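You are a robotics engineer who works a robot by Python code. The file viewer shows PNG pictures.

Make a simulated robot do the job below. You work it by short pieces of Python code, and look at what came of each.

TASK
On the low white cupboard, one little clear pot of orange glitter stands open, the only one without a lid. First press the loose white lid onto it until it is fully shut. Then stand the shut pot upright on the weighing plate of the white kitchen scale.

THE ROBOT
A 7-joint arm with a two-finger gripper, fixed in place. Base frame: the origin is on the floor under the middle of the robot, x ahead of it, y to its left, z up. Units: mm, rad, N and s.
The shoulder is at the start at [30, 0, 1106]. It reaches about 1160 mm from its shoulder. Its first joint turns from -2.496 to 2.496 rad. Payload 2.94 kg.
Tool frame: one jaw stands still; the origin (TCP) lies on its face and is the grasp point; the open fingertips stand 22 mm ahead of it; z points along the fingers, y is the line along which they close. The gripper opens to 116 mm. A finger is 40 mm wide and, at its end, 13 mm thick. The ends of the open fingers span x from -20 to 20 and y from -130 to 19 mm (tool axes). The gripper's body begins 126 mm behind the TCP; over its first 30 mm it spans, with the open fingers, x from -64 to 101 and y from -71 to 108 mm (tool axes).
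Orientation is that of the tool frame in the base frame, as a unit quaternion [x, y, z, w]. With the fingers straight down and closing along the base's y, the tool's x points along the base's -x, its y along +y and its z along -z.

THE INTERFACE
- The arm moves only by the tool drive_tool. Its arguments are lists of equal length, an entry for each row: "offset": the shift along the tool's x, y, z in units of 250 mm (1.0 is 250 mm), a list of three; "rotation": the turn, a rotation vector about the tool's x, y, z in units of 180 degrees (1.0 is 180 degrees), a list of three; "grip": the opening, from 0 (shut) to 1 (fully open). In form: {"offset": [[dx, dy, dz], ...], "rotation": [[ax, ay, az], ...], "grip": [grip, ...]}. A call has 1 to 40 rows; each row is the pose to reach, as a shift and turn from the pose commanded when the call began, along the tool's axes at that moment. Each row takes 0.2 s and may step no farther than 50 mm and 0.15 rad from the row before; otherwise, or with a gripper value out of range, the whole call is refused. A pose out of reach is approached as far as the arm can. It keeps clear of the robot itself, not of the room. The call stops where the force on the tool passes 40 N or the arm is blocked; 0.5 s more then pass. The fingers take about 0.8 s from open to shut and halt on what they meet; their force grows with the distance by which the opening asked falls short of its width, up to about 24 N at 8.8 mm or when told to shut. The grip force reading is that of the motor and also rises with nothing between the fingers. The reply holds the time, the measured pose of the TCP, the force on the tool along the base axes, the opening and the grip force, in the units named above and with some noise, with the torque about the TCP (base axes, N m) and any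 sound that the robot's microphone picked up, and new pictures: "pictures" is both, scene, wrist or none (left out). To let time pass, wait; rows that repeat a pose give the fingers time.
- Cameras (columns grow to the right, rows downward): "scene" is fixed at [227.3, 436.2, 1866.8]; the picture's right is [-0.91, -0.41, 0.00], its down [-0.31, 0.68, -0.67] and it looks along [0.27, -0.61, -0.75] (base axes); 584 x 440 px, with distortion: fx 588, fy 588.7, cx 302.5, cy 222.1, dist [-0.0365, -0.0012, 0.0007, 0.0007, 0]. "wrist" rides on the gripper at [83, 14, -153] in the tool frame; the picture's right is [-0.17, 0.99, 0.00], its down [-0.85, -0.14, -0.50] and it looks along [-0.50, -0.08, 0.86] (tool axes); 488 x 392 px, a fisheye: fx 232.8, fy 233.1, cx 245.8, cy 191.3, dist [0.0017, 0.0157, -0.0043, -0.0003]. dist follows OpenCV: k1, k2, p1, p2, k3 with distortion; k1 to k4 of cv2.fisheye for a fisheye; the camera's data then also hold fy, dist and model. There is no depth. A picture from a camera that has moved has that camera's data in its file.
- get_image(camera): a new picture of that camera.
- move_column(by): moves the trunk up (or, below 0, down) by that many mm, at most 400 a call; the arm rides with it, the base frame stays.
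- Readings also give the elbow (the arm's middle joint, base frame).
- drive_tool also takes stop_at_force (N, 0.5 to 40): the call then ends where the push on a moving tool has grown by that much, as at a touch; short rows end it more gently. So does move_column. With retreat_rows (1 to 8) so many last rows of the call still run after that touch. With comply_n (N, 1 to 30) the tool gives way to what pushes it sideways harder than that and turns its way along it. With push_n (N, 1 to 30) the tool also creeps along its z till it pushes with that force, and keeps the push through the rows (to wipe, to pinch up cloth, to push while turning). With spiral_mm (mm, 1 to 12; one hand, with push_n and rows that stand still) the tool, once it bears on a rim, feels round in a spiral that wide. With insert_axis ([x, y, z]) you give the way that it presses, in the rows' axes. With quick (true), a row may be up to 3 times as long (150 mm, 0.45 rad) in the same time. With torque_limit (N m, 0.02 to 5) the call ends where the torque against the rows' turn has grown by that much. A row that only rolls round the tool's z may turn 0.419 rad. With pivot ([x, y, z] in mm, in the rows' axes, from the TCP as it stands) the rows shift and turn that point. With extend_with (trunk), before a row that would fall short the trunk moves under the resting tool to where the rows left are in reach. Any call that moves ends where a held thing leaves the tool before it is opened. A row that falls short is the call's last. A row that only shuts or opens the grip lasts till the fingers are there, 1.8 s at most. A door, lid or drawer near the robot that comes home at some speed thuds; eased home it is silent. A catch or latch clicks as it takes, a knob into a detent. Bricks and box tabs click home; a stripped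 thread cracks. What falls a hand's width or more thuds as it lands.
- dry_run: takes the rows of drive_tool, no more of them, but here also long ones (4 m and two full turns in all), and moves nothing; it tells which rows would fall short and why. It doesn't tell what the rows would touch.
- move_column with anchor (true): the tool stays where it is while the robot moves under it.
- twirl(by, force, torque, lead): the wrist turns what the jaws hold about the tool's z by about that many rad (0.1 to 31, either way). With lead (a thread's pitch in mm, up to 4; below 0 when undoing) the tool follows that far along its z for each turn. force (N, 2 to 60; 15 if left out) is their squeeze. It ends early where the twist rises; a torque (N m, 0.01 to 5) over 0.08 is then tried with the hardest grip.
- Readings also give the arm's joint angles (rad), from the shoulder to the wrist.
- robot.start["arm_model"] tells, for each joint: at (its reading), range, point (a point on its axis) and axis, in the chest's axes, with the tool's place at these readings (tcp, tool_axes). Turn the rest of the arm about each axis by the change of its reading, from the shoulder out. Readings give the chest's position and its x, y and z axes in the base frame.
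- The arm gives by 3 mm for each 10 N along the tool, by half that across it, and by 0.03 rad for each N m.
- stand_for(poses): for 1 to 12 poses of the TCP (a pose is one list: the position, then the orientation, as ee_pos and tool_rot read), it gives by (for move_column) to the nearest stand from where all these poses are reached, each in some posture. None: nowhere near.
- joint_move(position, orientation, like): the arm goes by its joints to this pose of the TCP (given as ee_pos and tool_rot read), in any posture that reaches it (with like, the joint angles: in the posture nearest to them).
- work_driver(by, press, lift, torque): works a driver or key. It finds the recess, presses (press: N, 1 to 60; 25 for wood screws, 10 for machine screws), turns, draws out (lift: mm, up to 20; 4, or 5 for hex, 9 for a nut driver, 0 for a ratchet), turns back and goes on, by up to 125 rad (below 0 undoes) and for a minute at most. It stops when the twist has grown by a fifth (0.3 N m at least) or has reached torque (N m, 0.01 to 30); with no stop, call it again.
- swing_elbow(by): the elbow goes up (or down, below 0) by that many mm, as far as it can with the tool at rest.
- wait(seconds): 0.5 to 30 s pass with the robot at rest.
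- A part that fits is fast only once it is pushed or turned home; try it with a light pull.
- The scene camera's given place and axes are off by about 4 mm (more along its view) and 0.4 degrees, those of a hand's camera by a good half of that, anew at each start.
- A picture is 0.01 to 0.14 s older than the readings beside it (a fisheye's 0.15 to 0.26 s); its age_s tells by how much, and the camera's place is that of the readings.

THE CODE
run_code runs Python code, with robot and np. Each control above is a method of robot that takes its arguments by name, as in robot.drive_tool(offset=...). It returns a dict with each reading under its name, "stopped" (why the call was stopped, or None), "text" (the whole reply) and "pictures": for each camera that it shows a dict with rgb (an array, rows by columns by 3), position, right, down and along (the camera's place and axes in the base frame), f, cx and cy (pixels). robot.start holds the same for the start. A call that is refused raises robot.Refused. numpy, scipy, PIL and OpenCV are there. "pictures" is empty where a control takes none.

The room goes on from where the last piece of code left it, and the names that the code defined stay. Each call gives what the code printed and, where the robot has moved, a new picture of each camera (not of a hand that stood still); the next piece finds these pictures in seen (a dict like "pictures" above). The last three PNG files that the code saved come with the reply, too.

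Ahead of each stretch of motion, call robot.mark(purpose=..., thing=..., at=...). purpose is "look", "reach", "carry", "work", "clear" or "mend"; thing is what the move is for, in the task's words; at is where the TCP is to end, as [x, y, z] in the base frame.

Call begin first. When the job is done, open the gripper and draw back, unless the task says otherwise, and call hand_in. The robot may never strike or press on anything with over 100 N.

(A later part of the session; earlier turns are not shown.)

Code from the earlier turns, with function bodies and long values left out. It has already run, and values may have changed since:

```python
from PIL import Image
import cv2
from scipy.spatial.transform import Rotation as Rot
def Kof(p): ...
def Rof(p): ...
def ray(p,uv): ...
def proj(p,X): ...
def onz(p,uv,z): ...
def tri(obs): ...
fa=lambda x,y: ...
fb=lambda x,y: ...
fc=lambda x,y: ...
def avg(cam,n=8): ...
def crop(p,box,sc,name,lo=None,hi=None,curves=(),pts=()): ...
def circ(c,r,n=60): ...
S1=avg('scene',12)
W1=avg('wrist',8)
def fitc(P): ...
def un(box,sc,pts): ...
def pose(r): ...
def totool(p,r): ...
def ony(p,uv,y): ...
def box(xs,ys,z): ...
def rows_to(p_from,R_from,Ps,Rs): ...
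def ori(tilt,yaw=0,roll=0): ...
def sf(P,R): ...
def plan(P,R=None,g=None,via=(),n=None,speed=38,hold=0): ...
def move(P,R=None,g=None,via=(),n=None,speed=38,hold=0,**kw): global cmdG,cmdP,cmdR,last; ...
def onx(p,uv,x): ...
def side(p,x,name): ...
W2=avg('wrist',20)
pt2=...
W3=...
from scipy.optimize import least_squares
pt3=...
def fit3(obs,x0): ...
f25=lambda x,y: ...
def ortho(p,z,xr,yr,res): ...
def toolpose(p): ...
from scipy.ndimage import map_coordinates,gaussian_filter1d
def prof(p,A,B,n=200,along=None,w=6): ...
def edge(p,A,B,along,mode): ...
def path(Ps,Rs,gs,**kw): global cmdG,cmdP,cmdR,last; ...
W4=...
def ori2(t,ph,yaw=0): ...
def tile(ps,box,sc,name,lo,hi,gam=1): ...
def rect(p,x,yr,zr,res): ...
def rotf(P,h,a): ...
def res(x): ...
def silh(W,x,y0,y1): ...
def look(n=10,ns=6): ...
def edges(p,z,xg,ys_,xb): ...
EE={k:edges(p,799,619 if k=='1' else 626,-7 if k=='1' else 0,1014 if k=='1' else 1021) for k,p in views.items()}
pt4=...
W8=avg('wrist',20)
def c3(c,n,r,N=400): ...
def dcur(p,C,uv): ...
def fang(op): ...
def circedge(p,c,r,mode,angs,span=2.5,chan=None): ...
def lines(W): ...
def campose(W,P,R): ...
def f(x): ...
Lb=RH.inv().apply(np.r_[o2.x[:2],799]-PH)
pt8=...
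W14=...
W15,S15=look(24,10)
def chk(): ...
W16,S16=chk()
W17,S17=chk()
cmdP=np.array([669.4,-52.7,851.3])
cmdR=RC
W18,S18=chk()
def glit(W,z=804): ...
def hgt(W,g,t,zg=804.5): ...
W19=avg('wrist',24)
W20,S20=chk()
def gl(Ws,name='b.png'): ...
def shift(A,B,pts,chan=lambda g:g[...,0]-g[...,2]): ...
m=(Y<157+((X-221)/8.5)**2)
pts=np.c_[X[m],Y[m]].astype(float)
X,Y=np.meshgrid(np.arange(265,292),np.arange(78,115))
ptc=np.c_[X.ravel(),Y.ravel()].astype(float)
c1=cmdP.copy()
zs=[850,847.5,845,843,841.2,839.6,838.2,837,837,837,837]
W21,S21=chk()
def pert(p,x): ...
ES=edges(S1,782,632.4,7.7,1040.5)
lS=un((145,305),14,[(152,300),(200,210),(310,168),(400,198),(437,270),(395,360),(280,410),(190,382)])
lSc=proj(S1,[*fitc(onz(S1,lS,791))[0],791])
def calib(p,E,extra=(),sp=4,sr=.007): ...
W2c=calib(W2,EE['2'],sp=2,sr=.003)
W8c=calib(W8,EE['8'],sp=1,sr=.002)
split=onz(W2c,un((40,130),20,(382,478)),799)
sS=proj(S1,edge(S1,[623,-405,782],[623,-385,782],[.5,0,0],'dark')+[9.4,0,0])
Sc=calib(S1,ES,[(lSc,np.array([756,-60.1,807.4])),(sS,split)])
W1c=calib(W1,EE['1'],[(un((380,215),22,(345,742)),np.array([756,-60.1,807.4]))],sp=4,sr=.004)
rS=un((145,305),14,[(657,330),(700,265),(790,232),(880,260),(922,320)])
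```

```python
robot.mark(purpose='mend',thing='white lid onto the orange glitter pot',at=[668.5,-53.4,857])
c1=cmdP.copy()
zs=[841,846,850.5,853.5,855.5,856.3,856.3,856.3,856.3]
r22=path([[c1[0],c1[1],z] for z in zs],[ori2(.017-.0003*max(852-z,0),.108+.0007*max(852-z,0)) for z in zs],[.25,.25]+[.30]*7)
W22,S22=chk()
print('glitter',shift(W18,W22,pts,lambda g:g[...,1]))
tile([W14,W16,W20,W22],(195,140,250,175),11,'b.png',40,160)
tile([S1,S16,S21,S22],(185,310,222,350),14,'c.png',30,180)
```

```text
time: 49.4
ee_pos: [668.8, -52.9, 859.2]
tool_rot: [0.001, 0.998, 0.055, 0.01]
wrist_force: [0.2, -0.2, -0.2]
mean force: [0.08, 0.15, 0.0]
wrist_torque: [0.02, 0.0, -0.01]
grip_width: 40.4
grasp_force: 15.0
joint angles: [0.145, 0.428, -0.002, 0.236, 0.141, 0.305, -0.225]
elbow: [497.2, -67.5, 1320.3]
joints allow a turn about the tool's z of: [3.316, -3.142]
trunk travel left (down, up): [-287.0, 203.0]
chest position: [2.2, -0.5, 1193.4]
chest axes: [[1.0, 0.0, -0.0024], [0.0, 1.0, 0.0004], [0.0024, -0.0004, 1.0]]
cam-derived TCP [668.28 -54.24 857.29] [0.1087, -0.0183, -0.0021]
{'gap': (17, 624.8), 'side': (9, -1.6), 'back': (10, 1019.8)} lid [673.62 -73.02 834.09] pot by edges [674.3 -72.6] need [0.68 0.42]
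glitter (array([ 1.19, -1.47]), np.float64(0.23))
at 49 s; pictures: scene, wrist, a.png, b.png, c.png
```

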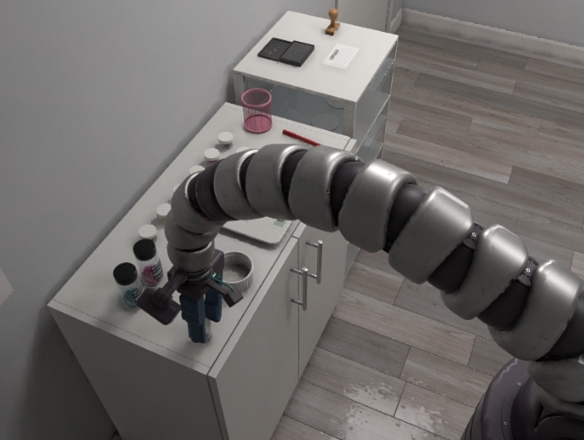

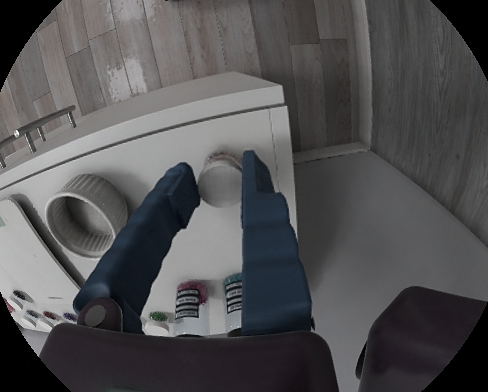

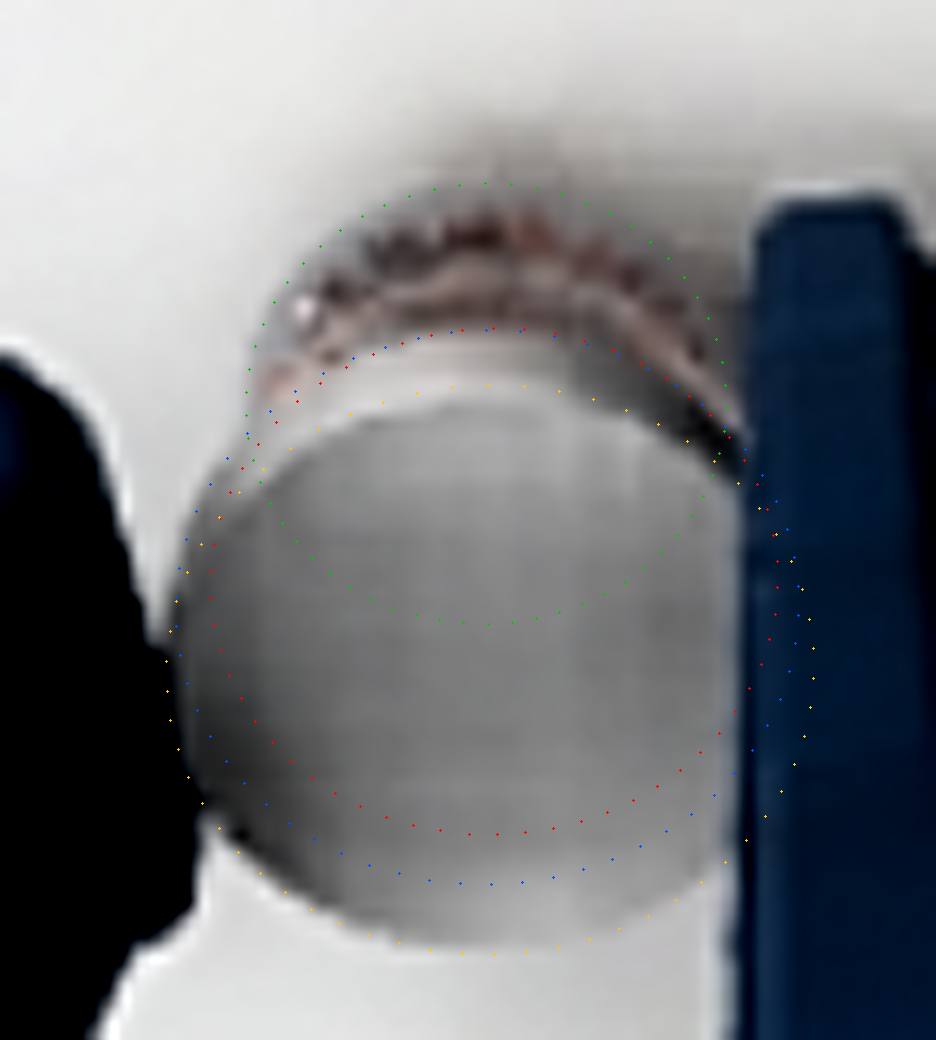

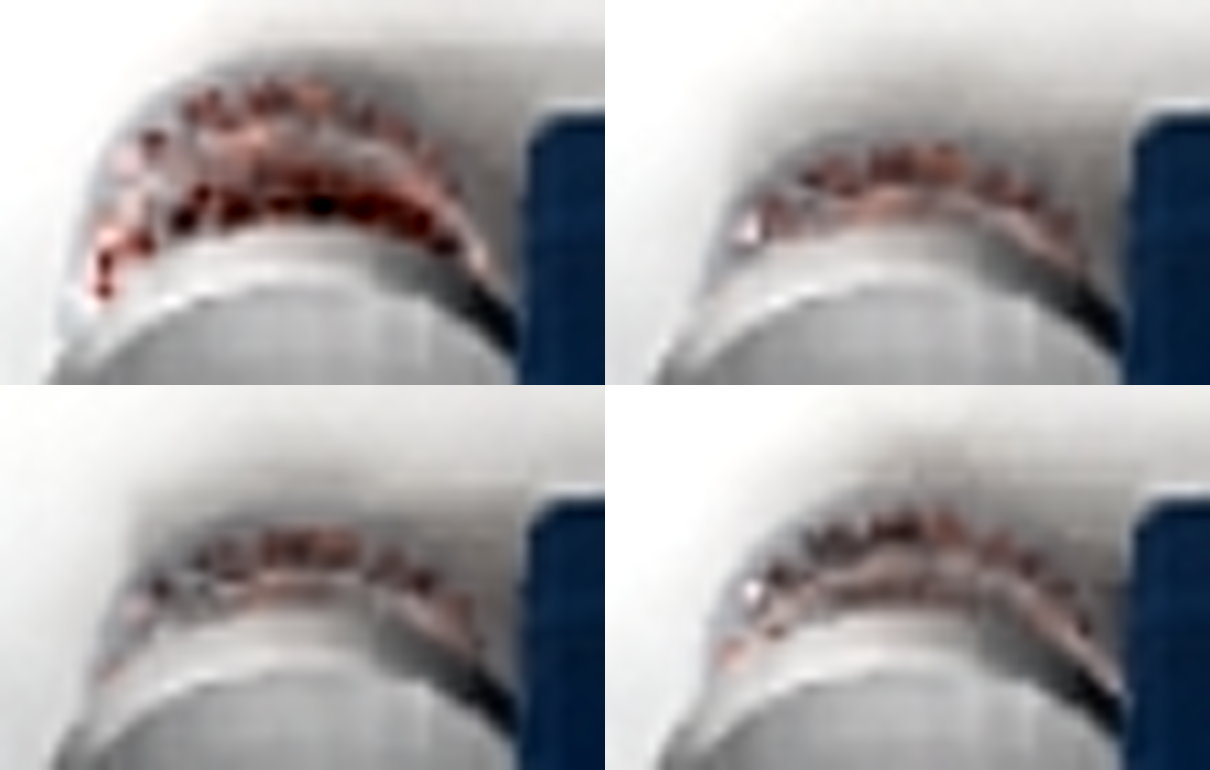

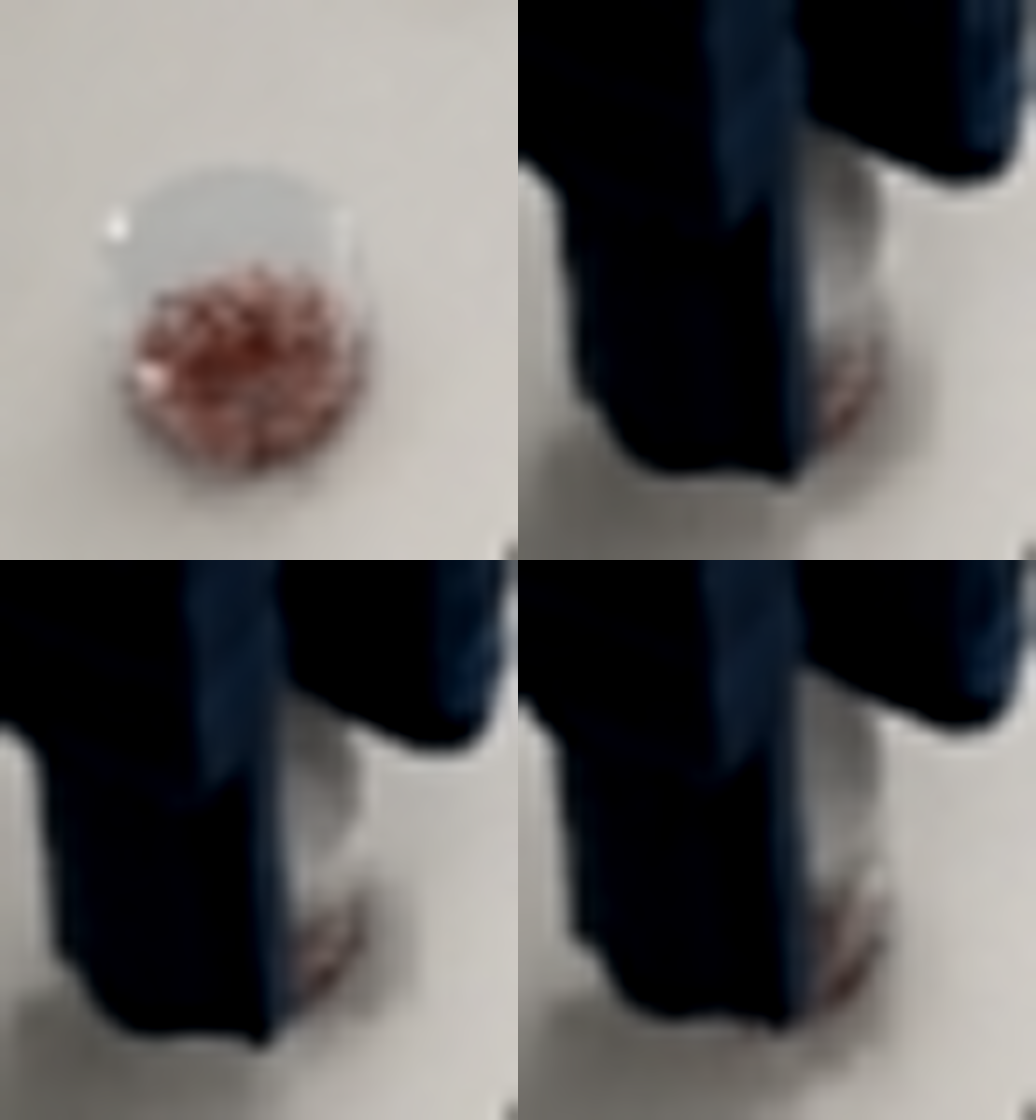

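```python
W22=avg('wrist',40)
def rimview(W,dz):
    P,R=toolpose(W);lid=P+R.apply(Lb);q=dict(W)
    im=ortho(W,lid[2]-dz,(lid[0]-32,lid[0]+4),(lid[1]-25,lid[1]+25),.05)[:720,:1000]
    return np.ascontiguousarray(np.clip((im-45)*2.2,0,255).astype(np.uint8))
for W,dz,n in ((W22,6.2,'a.png'),(W14,9.5,'b.png')):
    im=rimview(W,dz)
    for a in np.linspace(0,2*np.pi,90): cv2.circle(im,(int(500+382*np.cos(a)),int(640+382*np.sin(a))),1,(0,255,0),-1)
    Image.fromarray(im).save(n)
out=[]
for W,pt in ((W2,pt2),(W3,pt3[:12]),(W4,pt4[:12]),(W8,pt8)):
    c=fitc(onz(W,pt,829))[0];im=ortho(W,829,(c[0]-27,c[0]+27),(c[1]-27,c[1]+27),.1)[:540,:540]
    im=np.ascontiguousarray(np.clip((im-45)*1.9,0,255).astype(np.uint8))
    for a in np.linspace(0,2*np.pi,40): cv2.circle(im,(int(270+191*np.cos(a)),int(270+191*np.sin(a))),1,(0,255,0),-1)
    out.append(im)
Image.fromarray(np.vstack([np.hstack(out[:2]),np.hstack(out[2:])])).save('c.png')
```

```text
at 49 s; pictures: a.png, b.png, c.png
```

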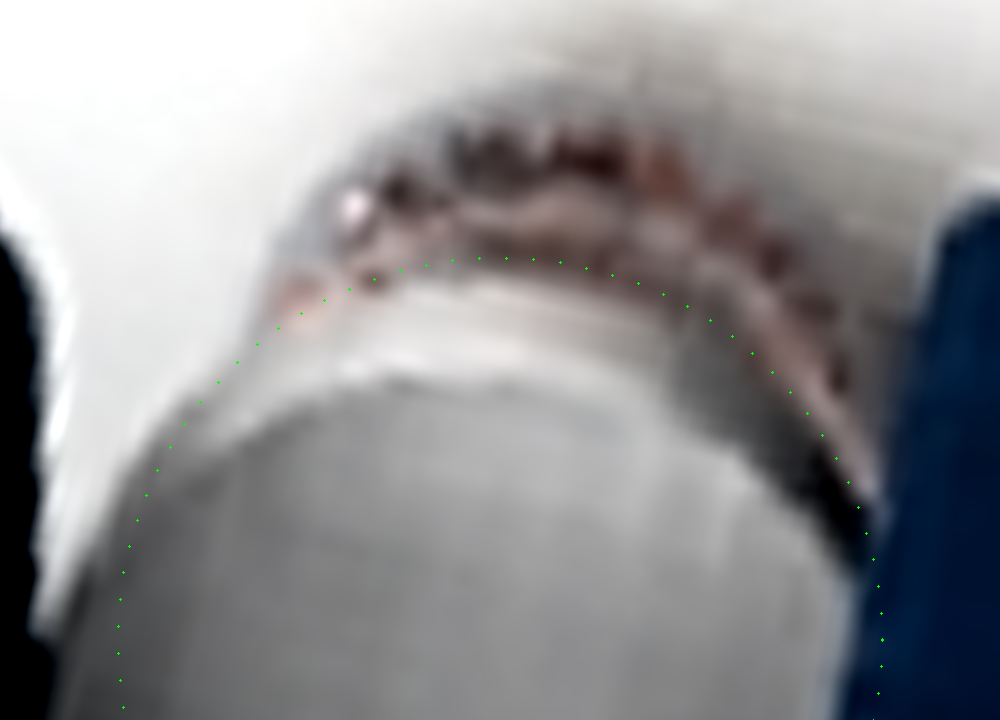

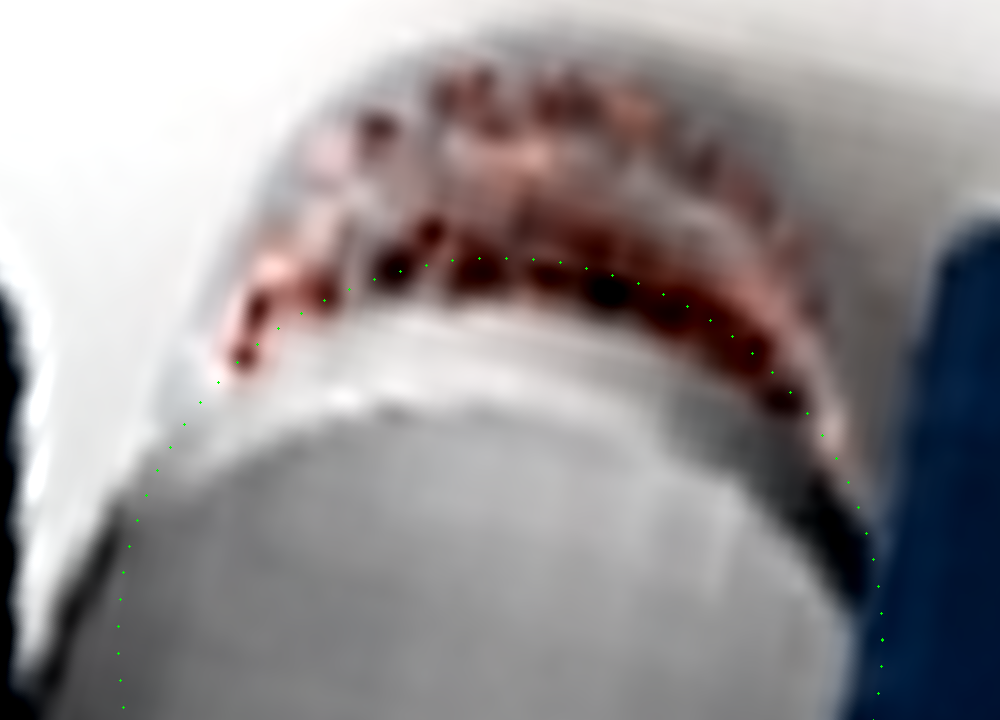

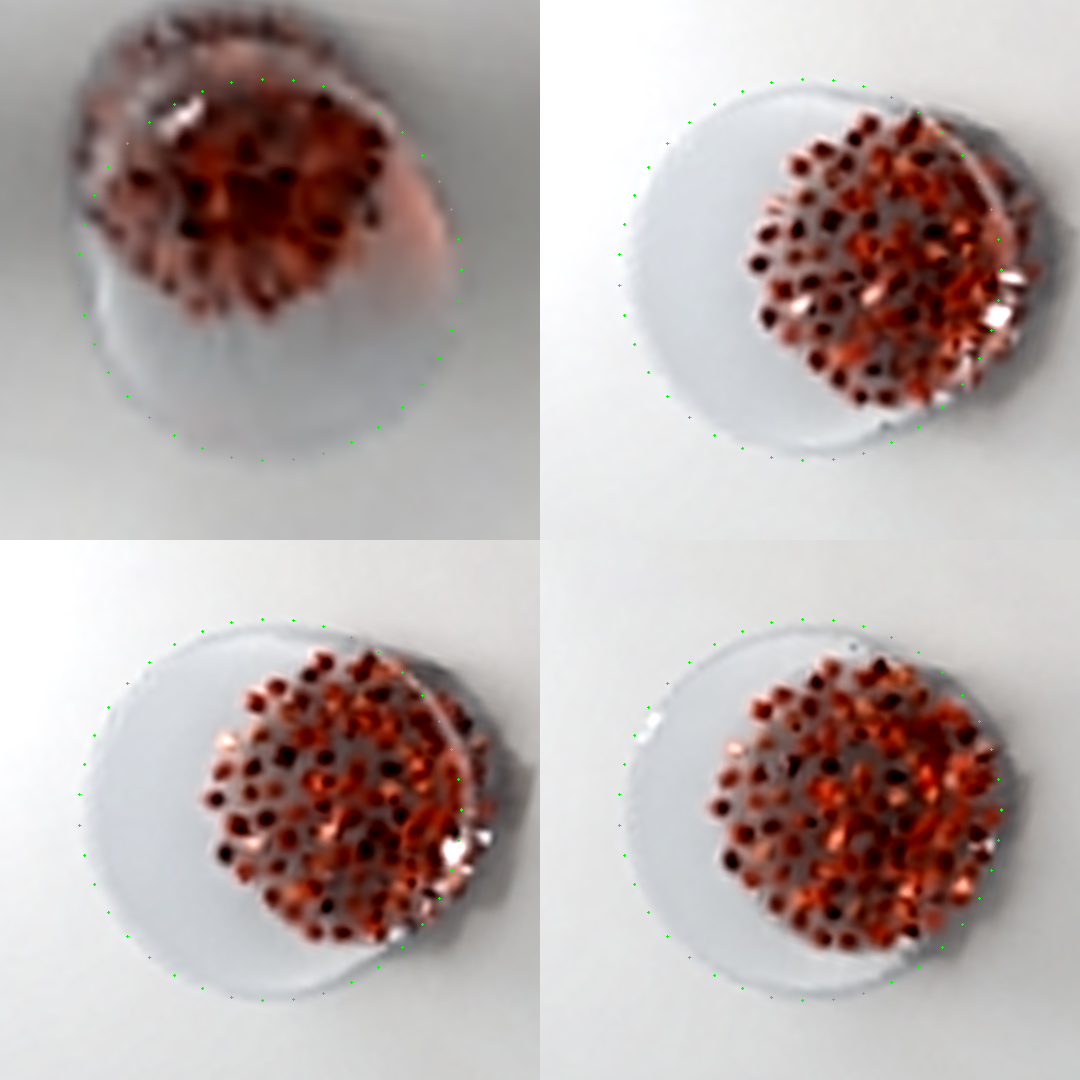

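```python
def lidpath(L,g,**kw):
    Rs=[ori2(l[3],l[4] if len(l)>4 else .108) for l in L];Ps=[np.array(l[:3])-R.apply(Lb) for l,R in zip(L,Rs)]
    return path(Ps,Rs,g if isinstance(g,list) else [g]*len(L),**kw)
print(cmdP+cmdR.apply(Lb))
robot.mark(purpose='mend',thing='white lid onto the orange glitter pot',at=[669,-53,849])
y=-71.6
L=[(673,-72,833.1,.04),(671.3,y,833,.085),(669.8,y,832.3,.13),(669.3,y,831,.155),(669.3,y,829.6,.157),(669.5,y,828.7,.157),(670.4,y,828.6,.157),(671.5,y,828.6,.157),(672.5,y,828.6,.157),(673.3,y,828.6,.157)]+[(673.3,y,828.6,.157)]*3
r23=lidpath(L,.30)
W23,S23=look(24,8)
def potpos(W):
    # shift of the glitter over the cupboard since W16, and the lid's place, both tied to the cupboard's edges
    def o(W):
        L=lines(W);c=np.array([L['gap'][1]+49.5,L['side'][1]-71.0]);P,R=toolpose(W)
        return ortho(W,803,(c[0]-26,c[0]+4),(c[1]-24,c[1]+24),.1)[:300,:480],(P+R.apply(Lb))-np.r_[c,0]
    a,_=o(W16);b,l=o(W)
    A=cv2.GaussianBlur(a[...,0]-a[...,2]-.15*a[...,1],(0,0),4);B=cv2.GaussianBlur(b[...,0]-b[...,2]-.15*b[...,1],(0,0),4)
    Y,X=np.mgrid[:300,:480];rr=np.hypot(X-240,Y-260);m=(rr>135)&(rr<200)&(abs(X-240)<125)&(Y<260)
    best=max((np.corrcoef(A[m],map_coordinates(B,[Y[m]+i,X[m]+j],order=1,mode='nearest'))[0,1],i/10,j/10) for i in range(-50,51,2) for j in range(-30,31,2))
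    print('pot shift',best,'lid',l,'pot-lid',np.array(best[1:])-l[:2])
    return np.clip((b-40)*2,0,255).astype(np.uint8)
ims=[potpos(W) for W in (W15,W16,W17,W18,W20,W21,W22,W23)]
Image.fromarray(np.vstack([np.hstack(ims[i:i+2]) for i in (0,2,4,6)])).save('b.png')
crop(W23,(185,135,257,215),13,'a.png',lo=40,hi=175)
```

```text
[673.83 -72.19 833.11]
time: 52.1
ee_pos: [665.0, -53.8, 852.5]
tool_rot: [0.003, 0.995, 0.055, 0.081]
wrist_force: [0.3, -0.3, 0.7]
mean force: [0.03, -0.46, 0.23]
wrist_torque: [-0.02, 0.0, 0.01]
grip_width: 40.4
grasp_force: 14.8
joint angles: [0.117, 0.394, 0.031, 0.314, 0.209, 0.188, -0.34]
elbow: [481.9, -67.1, 1333.8]
joints allow a turn about the tool's z of: [3.316, -2.618]
trunk travel left (down, up): [-287.0, 203.0]
chest position: [2.0, -0.5, 1193.4]
chest axes: [[1.0, 0.0, -0.0023], [0.0, 1.0, 0.0003], [0.0023, -0.0003, 1.0]]
cam-derived TCP [663.79 -53.05 851.2 ] [0.1108, -0.1606, -0.0061]
pot shift (np.float64(0.9756336176330002), -0.2, 0.0) lid [ -2.22  -0.39 830.2 ] pot-lid [2.02 0.39]
pot shift (np.float64(1.0), 0.0, 0.0) lid [ -0.27  -0.26 830.04] pot-lid [0.27 0.26]
pot shift (np.float64(0.9740452091921727), -0.8, 0.0) lid [ -0.54   1.12 827.43] pot-lid [-0.26 -1.12]
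pot shift (np.float64(0.9607640748826337), 0.4, -0.6) lid [  1.29  -0.46 828.46] pot-lid [-0.89 -0.14]
pot shift (np.float64(0.9676496220448011), -1.4, -0.6) lid [ -0.61  -0.53 828.73] pot-lid [-0.79 -0.07]
pot shift (np.float64(0.9651372996461823), 0.0, -0.8) lid [  0.87  -1.1  827.25] pot-lid [-0.87  0.3 ]
pot shift (np.float64(0.9274560041747923), -0.6, 0.2) lid [ -0.68  -0.52 834.09] pot-lid [0.08 0.72]
pot shift (np.float64(0.9451522043569729), 0.0, -0.4) lid [ -0.96  -0.06 828.93] pot-lid [ 0.96 -0.34]
at 52 s; pictures: scene, wrist, b.png, a.png
```

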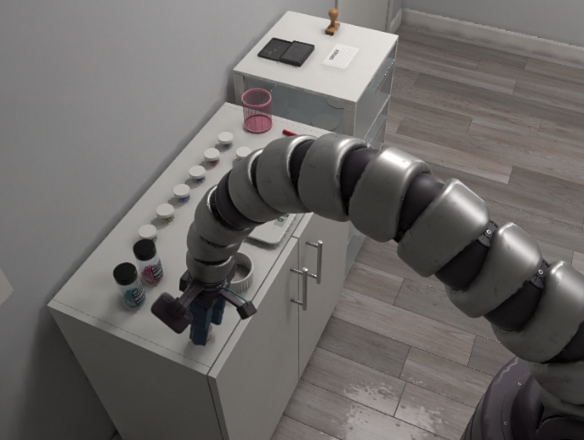

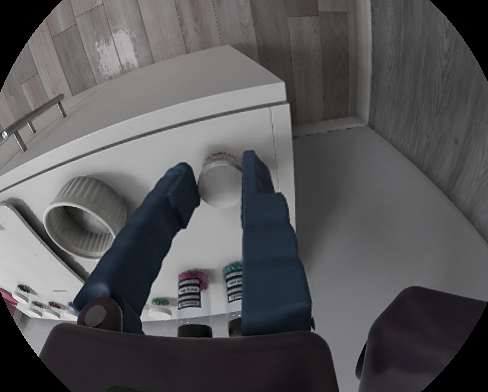

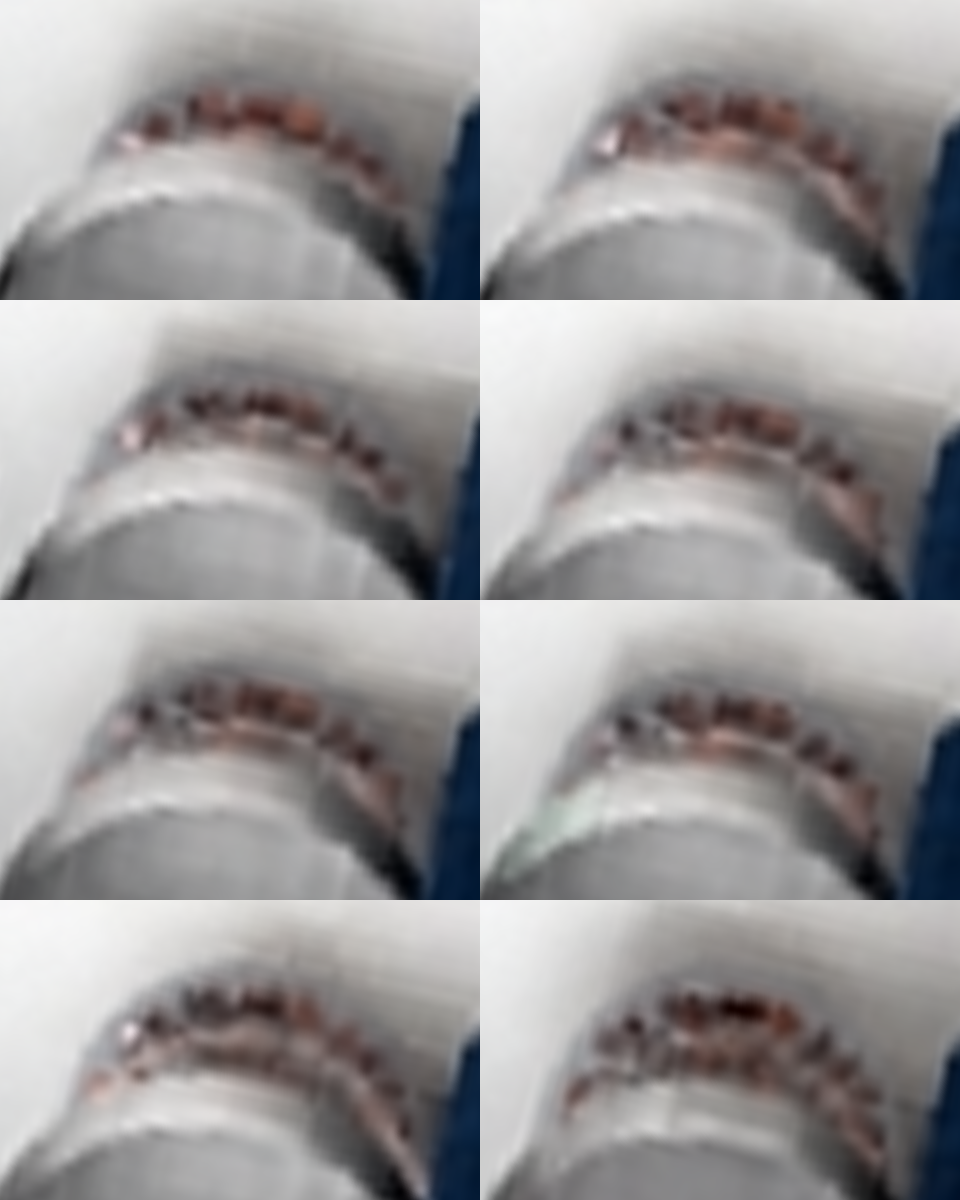

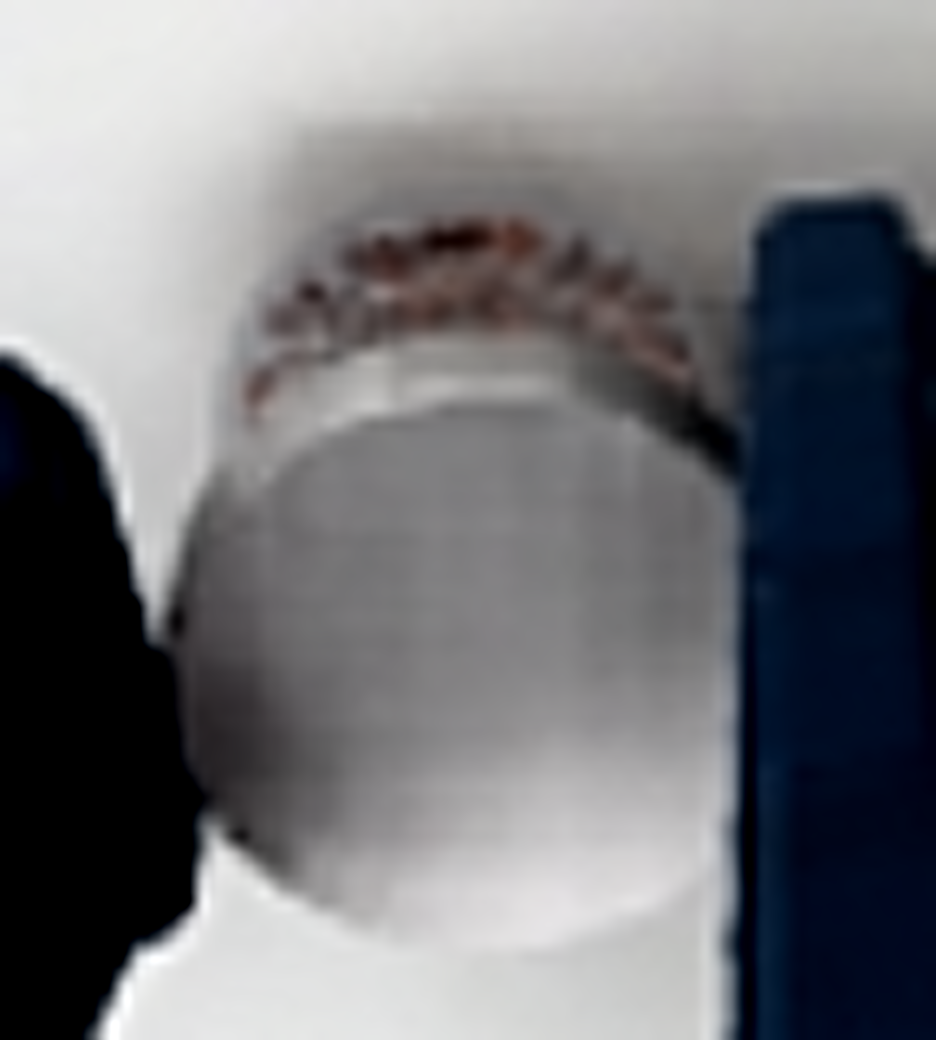

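```python
L=[(674.2,y,828.5,.157),(675.1,y,828.4,.157),(675.8,y,828.2,.15),(676.2,y,827.7,.125),(676.5,y,827.2,.1),(676.8,y,826.7,.075),(677.0,y,826.2,.05),(677.2,y,825.8,.03)]+[(677.3,y,825.5,.017)]*4
r24=lidpath(L,.30)
W24,S24=look(24,8)
potpos(W24);print('glitter',shift(W18,W24,pts,lambda g:g[...,1]),lines(W24))
tile([W18,W24],(185,135,257,215),8,'a.png',40,175)
```

```text
time: 54.6
ee_pos: [671.1, -53.2, 851.6]
tool_rot: [0.003, 0.998, 0.054, 0.014]
wrist_force: [-0.9, 0.2, 5.1]
mean force: [0.03, 0.66, 5.68]
wrist_torque: [-0.03, -0.11, 0.0]
grip_width: 40.2
grasp_force: 15.1
joint angles: [0.141, 0.433, 0.0, 0.234, 0.141, 0.3, -0.223]
elbow: [501.2, -68.1, 1315.1]
joints allow a turn about the tool's z of: [3.316, -3.142]
trunk travel left (down, up): [-287.0, 203.0]
chest position: [1.8, -0.4, 1193.5]
chest axes: [[1.0, 0.0, -0.0021], [0.0, 1.0, 0.0002], [0.0021, -0.0002, 1.0]]
cam-derived TCP [670.77 -52.97 850.93] [0.1079, -0.0282, -0.005]
pot shift (np.float64(0.9660302466915283), 3.6, 0.2) lid [  2.67   0.41 827.8 ] pot-lid [ 0.93 -0.21]
glitter (array([-0.13,  1.89]), np.float64(0.22)) {'gap': (16, 624.1), 'side': (9, -1.2), 'back': (9, 1017.1)}
at 55 s; pictures: scene, wrist, a.png
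```

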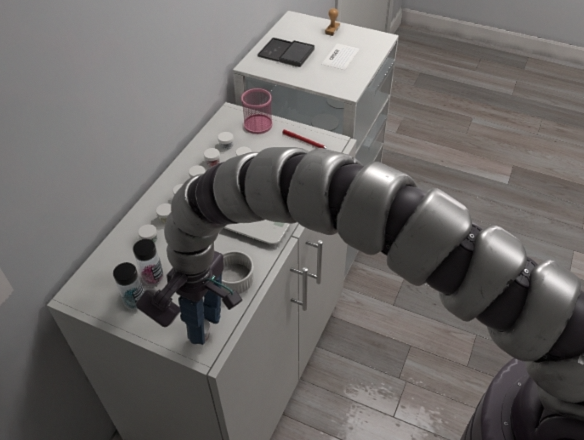

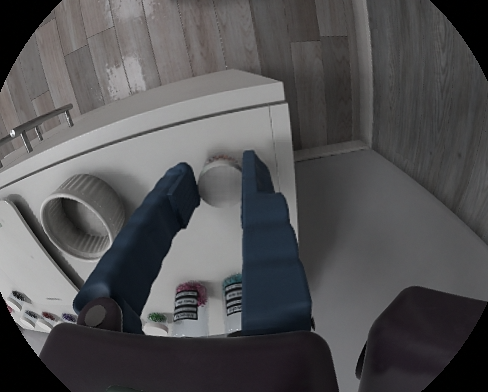

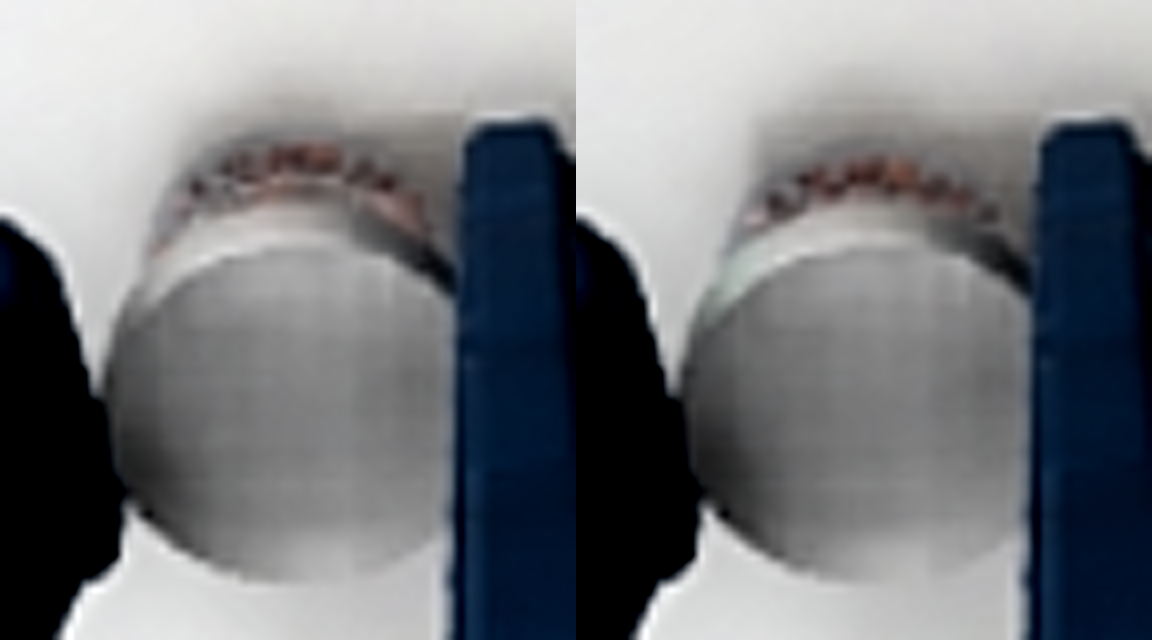

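```python
robot.mark(purpose='work',thing='white lid onto the orange glitter pot',at=[672,-53,845])
L=[(677.4,y+.1,824.5,.014),(677.5,y+.2,823.3,.012),(677.6,y+.2,822.1,.01),(677.6,y+.2,821,.01)]+[(677.6,y+.2,820,.01,.111)]*4
r25=lidpath(L,.25)
W25,S25=look(24,8)
potpos(W25);print('glitter',shift(W18,W25,pts,lambda g:g[...,1]),lines(W25))
tile([W24,W25],(185,135,257,215),8,'a.png',40,175)
```

```text
time: 56.3
ee_pos: [672.2, -53.0, 852.3]
tool_rot: [0.0, 0.999, 0.051, 0.013]
wrist_force: [-2.3, 0.4, 18.0]
mean force: [-2.29, -0.3, 17.18]
wrist_torque: [-0.27, -0.21, -0.02]
grip_width: 40.2
grasp_force: 23.1
joint angles: [0.141, 0.436, -0.003, 0.227, 0.133, 0.304, -0.215]
elbow: [504.5, -66.3, 1311.8]
joints allow a turn about the tool's z of: [3.316, -3.142]
trunk travel left (down, up): [-287.0, 203.0]
chest position: [1.0, -0.3, 1192.3]
chest axes: [[1.0, 0.0, -0.0012], [0.0, 1.0, 0.0002], [0.0012, -0.0002, 1.0]]
cam-derived TCP [672.68 -53.9  850.54] [0.1006, -0.0247, 0.0004]
pot shift (np.float64(0.9372270661113747), 4.8, 0.0) lid [  4.41   0.24 827.53] pot-lid [ 0.39 -0.24]
glitter (array([0.01, 1.42]), np.float64(0.2)) {'gap': (16, 624.3), 'side': (9, -2.1), 'back': (11, 1019.2)}
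at 56 s; pictures: scene, wrist, a.png
```

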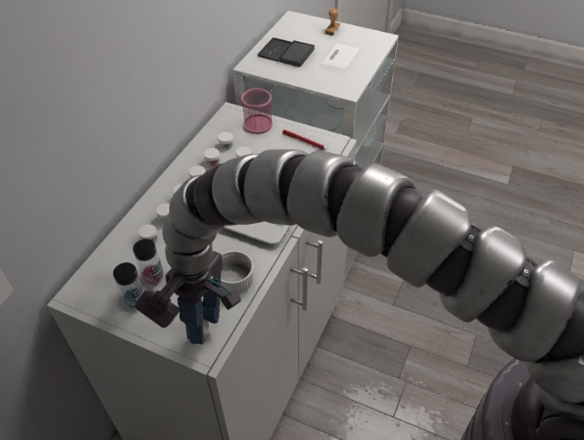

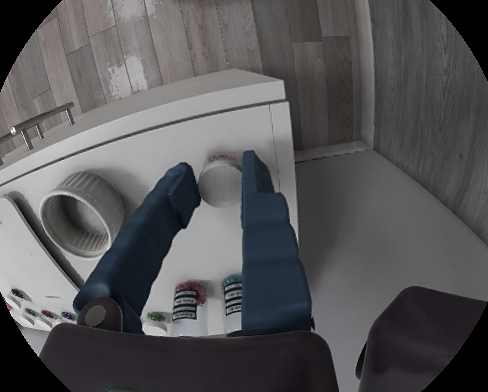

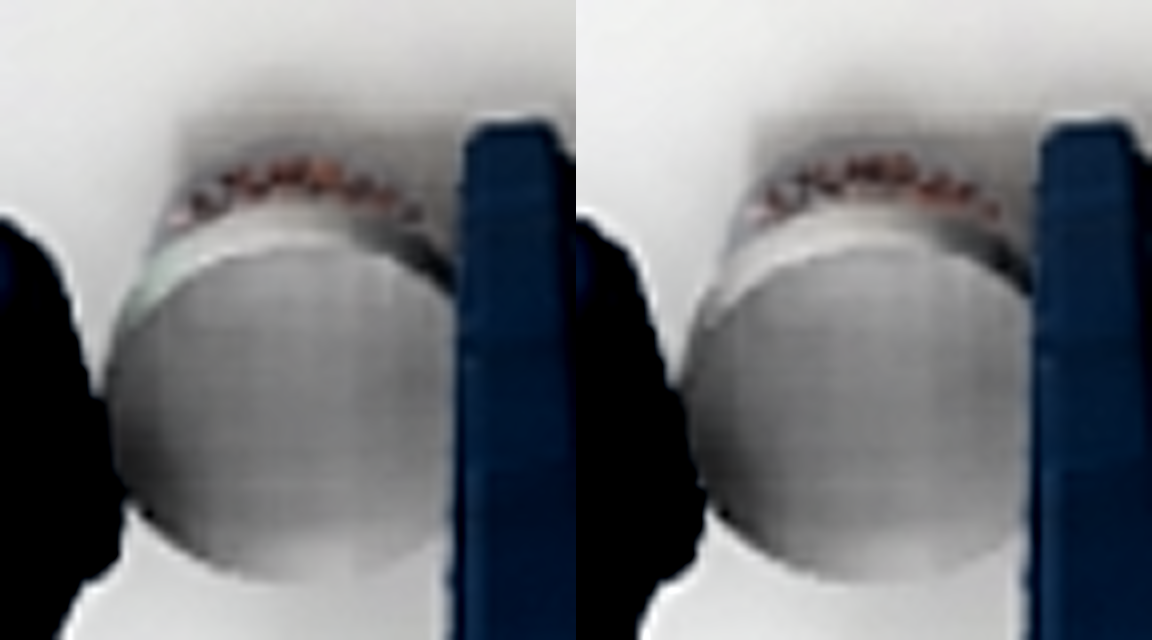

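```python
L=[(677.6-1.8*f,y+.2,820-7.3*f,.01+.002*f,.111+.009*f) for f in (.15,.3,.45,.6,.75,.88,1,1,1,1,1)]
r26=lidpath(L,.25)
W26,S26=look(24,8)
potpos(W26);print('glitter',shift(W18,W26,pts,lambda g:g[...,1]),lines(W26))
tile([W25,W26],(185,135,257,215),8,'a.png',40,175)
```

```text
time: 58.6
ee_pos: [671.6, -53.1, 848.8]
tool_rot: [0.0, 0.999, 0.048, 0.015]
wrist_force: [-2.0, 2.2, 27.1]
mean force: [-1.32, 2.01, 29.18]
wrist_torque: [-0.69, -0.28, 0.02]
grip_width: 40.2
grasp_force: 23.0
joint angles: [0.141, 0.438, -0.005, 0.23, 0.129, 0.298, -0.209]
elbow: [498.7, -63.8, 1308.7]
joints allow a turn about the tool's z of: [3.316, -3.142]
trunk travel left (down, up): [-287.0, 203.0]
chest position: [-0.2, -0.6, 1191.6]
chest axes: [[1.0, 0.0001, -0.0005], [-0.0001, 1.0, -0.0002], [0.0005, 0.0002, 1.0]]
cam-derived TCP [672.31 -51.62 847.96] [0.0972, -0.0296, -0.0005]
pot shift (np.float64(0.9437819116210656), 4.6, -0.6) lid [  3.33   0.24 825.04] pot-lid [ 1.27 -0.84]
glitter (array([-0.34,  3.28]), np.float64(0.28)) {'gap': (16, 625.1), 'side': (9, 0.1), 'back': (11, 1023.5)}
at 59 s; pictures: scene, wrist, a.png
```

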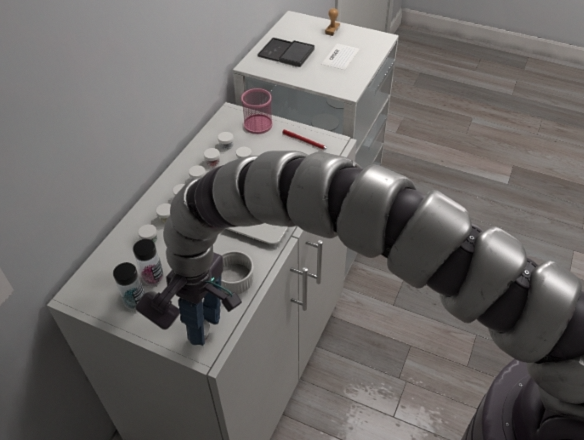

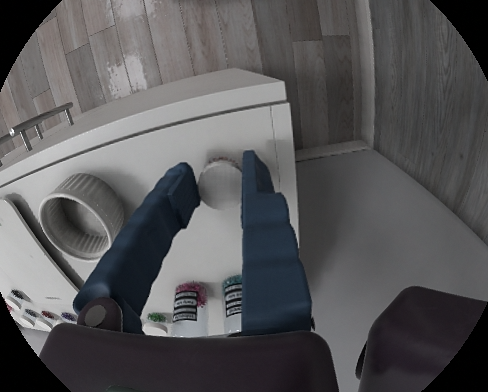

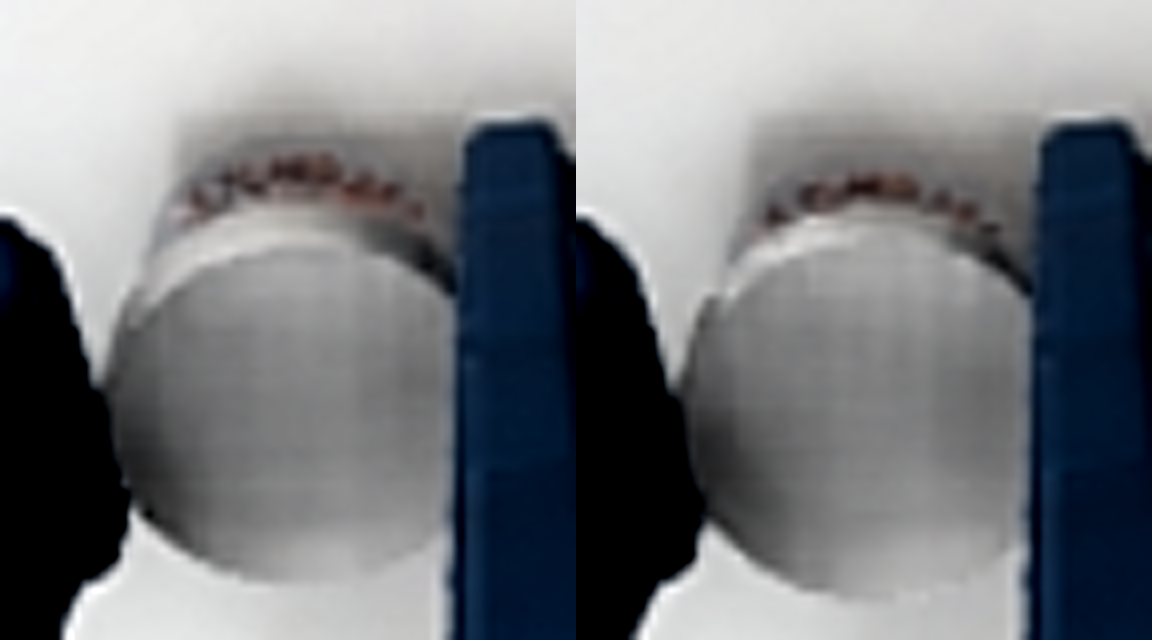

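```python
W26=avg('wrist',40)
crop(W26,(188,148,254,218),15,'a.png',lo=30,hi=160)
crop(W25,(188,148,254,218),15,'b.png',lo=30,hi=160)
```

```text
at 59 s; pictures: a.png, b.png
```

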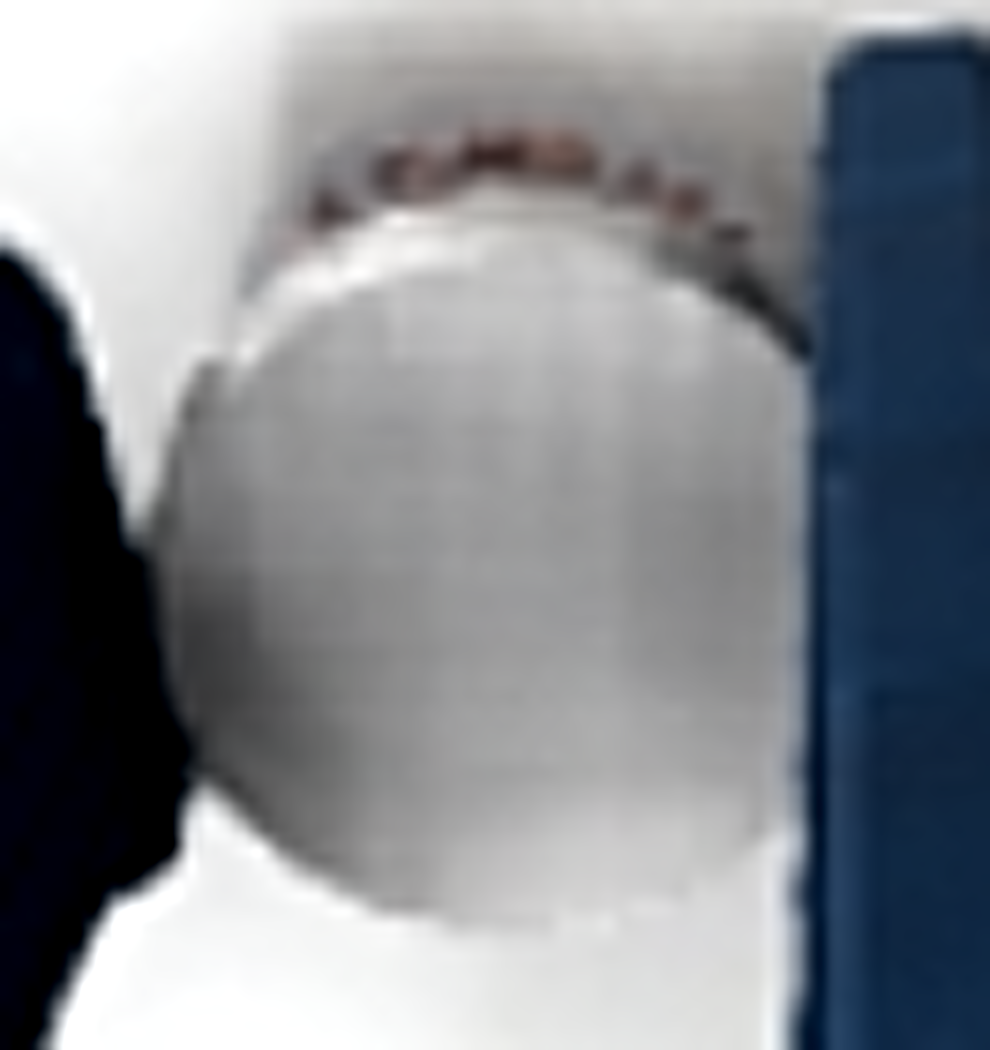

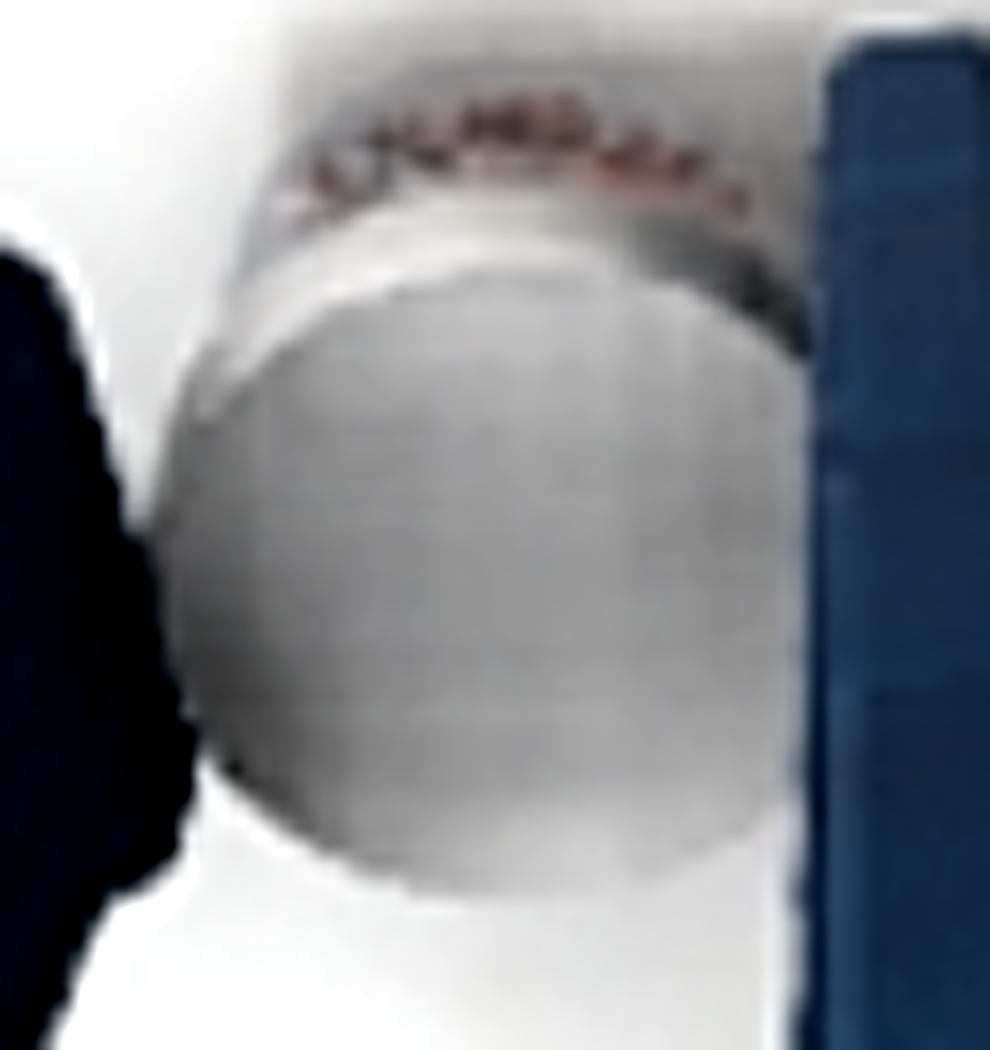

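```python
robot.mark(purpose='mend',thing='white lid onto the orange glitter pot',at=[680,-53,848])
yy=-71.5
L=[(676.5,yy,816,.016,.116),(677.2,yy,820,.02,.112),(677.9,yy,823,.024,.109),(678.6,yy,824.6,.025,.107),(679.4,yy,824.8,.018,.107),(680.1,yy,824.9,0,.107),(680.7,yy,825.0,-.022,.107),(681.2,yy,825.1,-.044,.107),(681.7,yy,825.2,-.066,.107),(682.1,yy,825.3,-.088,.107),(682.5,yy,825.3,-.108,.107)]+[(682.7,yy,825.3,-.12,.107)]*4
r27=lidpath(L,.25)
W27,S27=look(30,8)
print(lines(W27))
crop(W27,(188,148,254,218),15,'a.png',lo=30,hi=160)
tile([S26,S27],(185,310,222,350),14,'c.png',30,180)
```

```text
time: 61.7
ee_pos: [679.4, -54.1, 851.4]
tool_rot: [-0.004, 0.997, 0.054, -0.056]
wrist_force: [-0.1, 0.8, 3.0]
mean force: [0.34, 0.76, 3.45]
wrist_torque: [0.0, -0.05, 0.06]
grip_width: 40.2
grasp_force: 23.6
joint angles: [0.141, 0.494, -0.007, 0.119, 0.098, 0.435, -0.169]
elbow: [521.2, -68.4, 1275.5]
joints allow a turn about the tool's z of: [3.316, -2.967]
trunk travel left (down, up): [-287.0, 203.0]
chest position: [2.7, 0.5, 1192.3]
chest axes: [[1.0, 0.0, -0.0023], [0.0, 1.0, 0.0003], [0.0023, -0.0003, 1.0]]
cam-derived TCP [678.86 -54.25 849.73] [0.1095, 0.1125, 0.0099]
{'gap': (16, 624.0), 'side': (9, -1.2), 'back': (6, 1017.8)}
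at 62 s; pictures: scene, wrist, a.png, c.png
```

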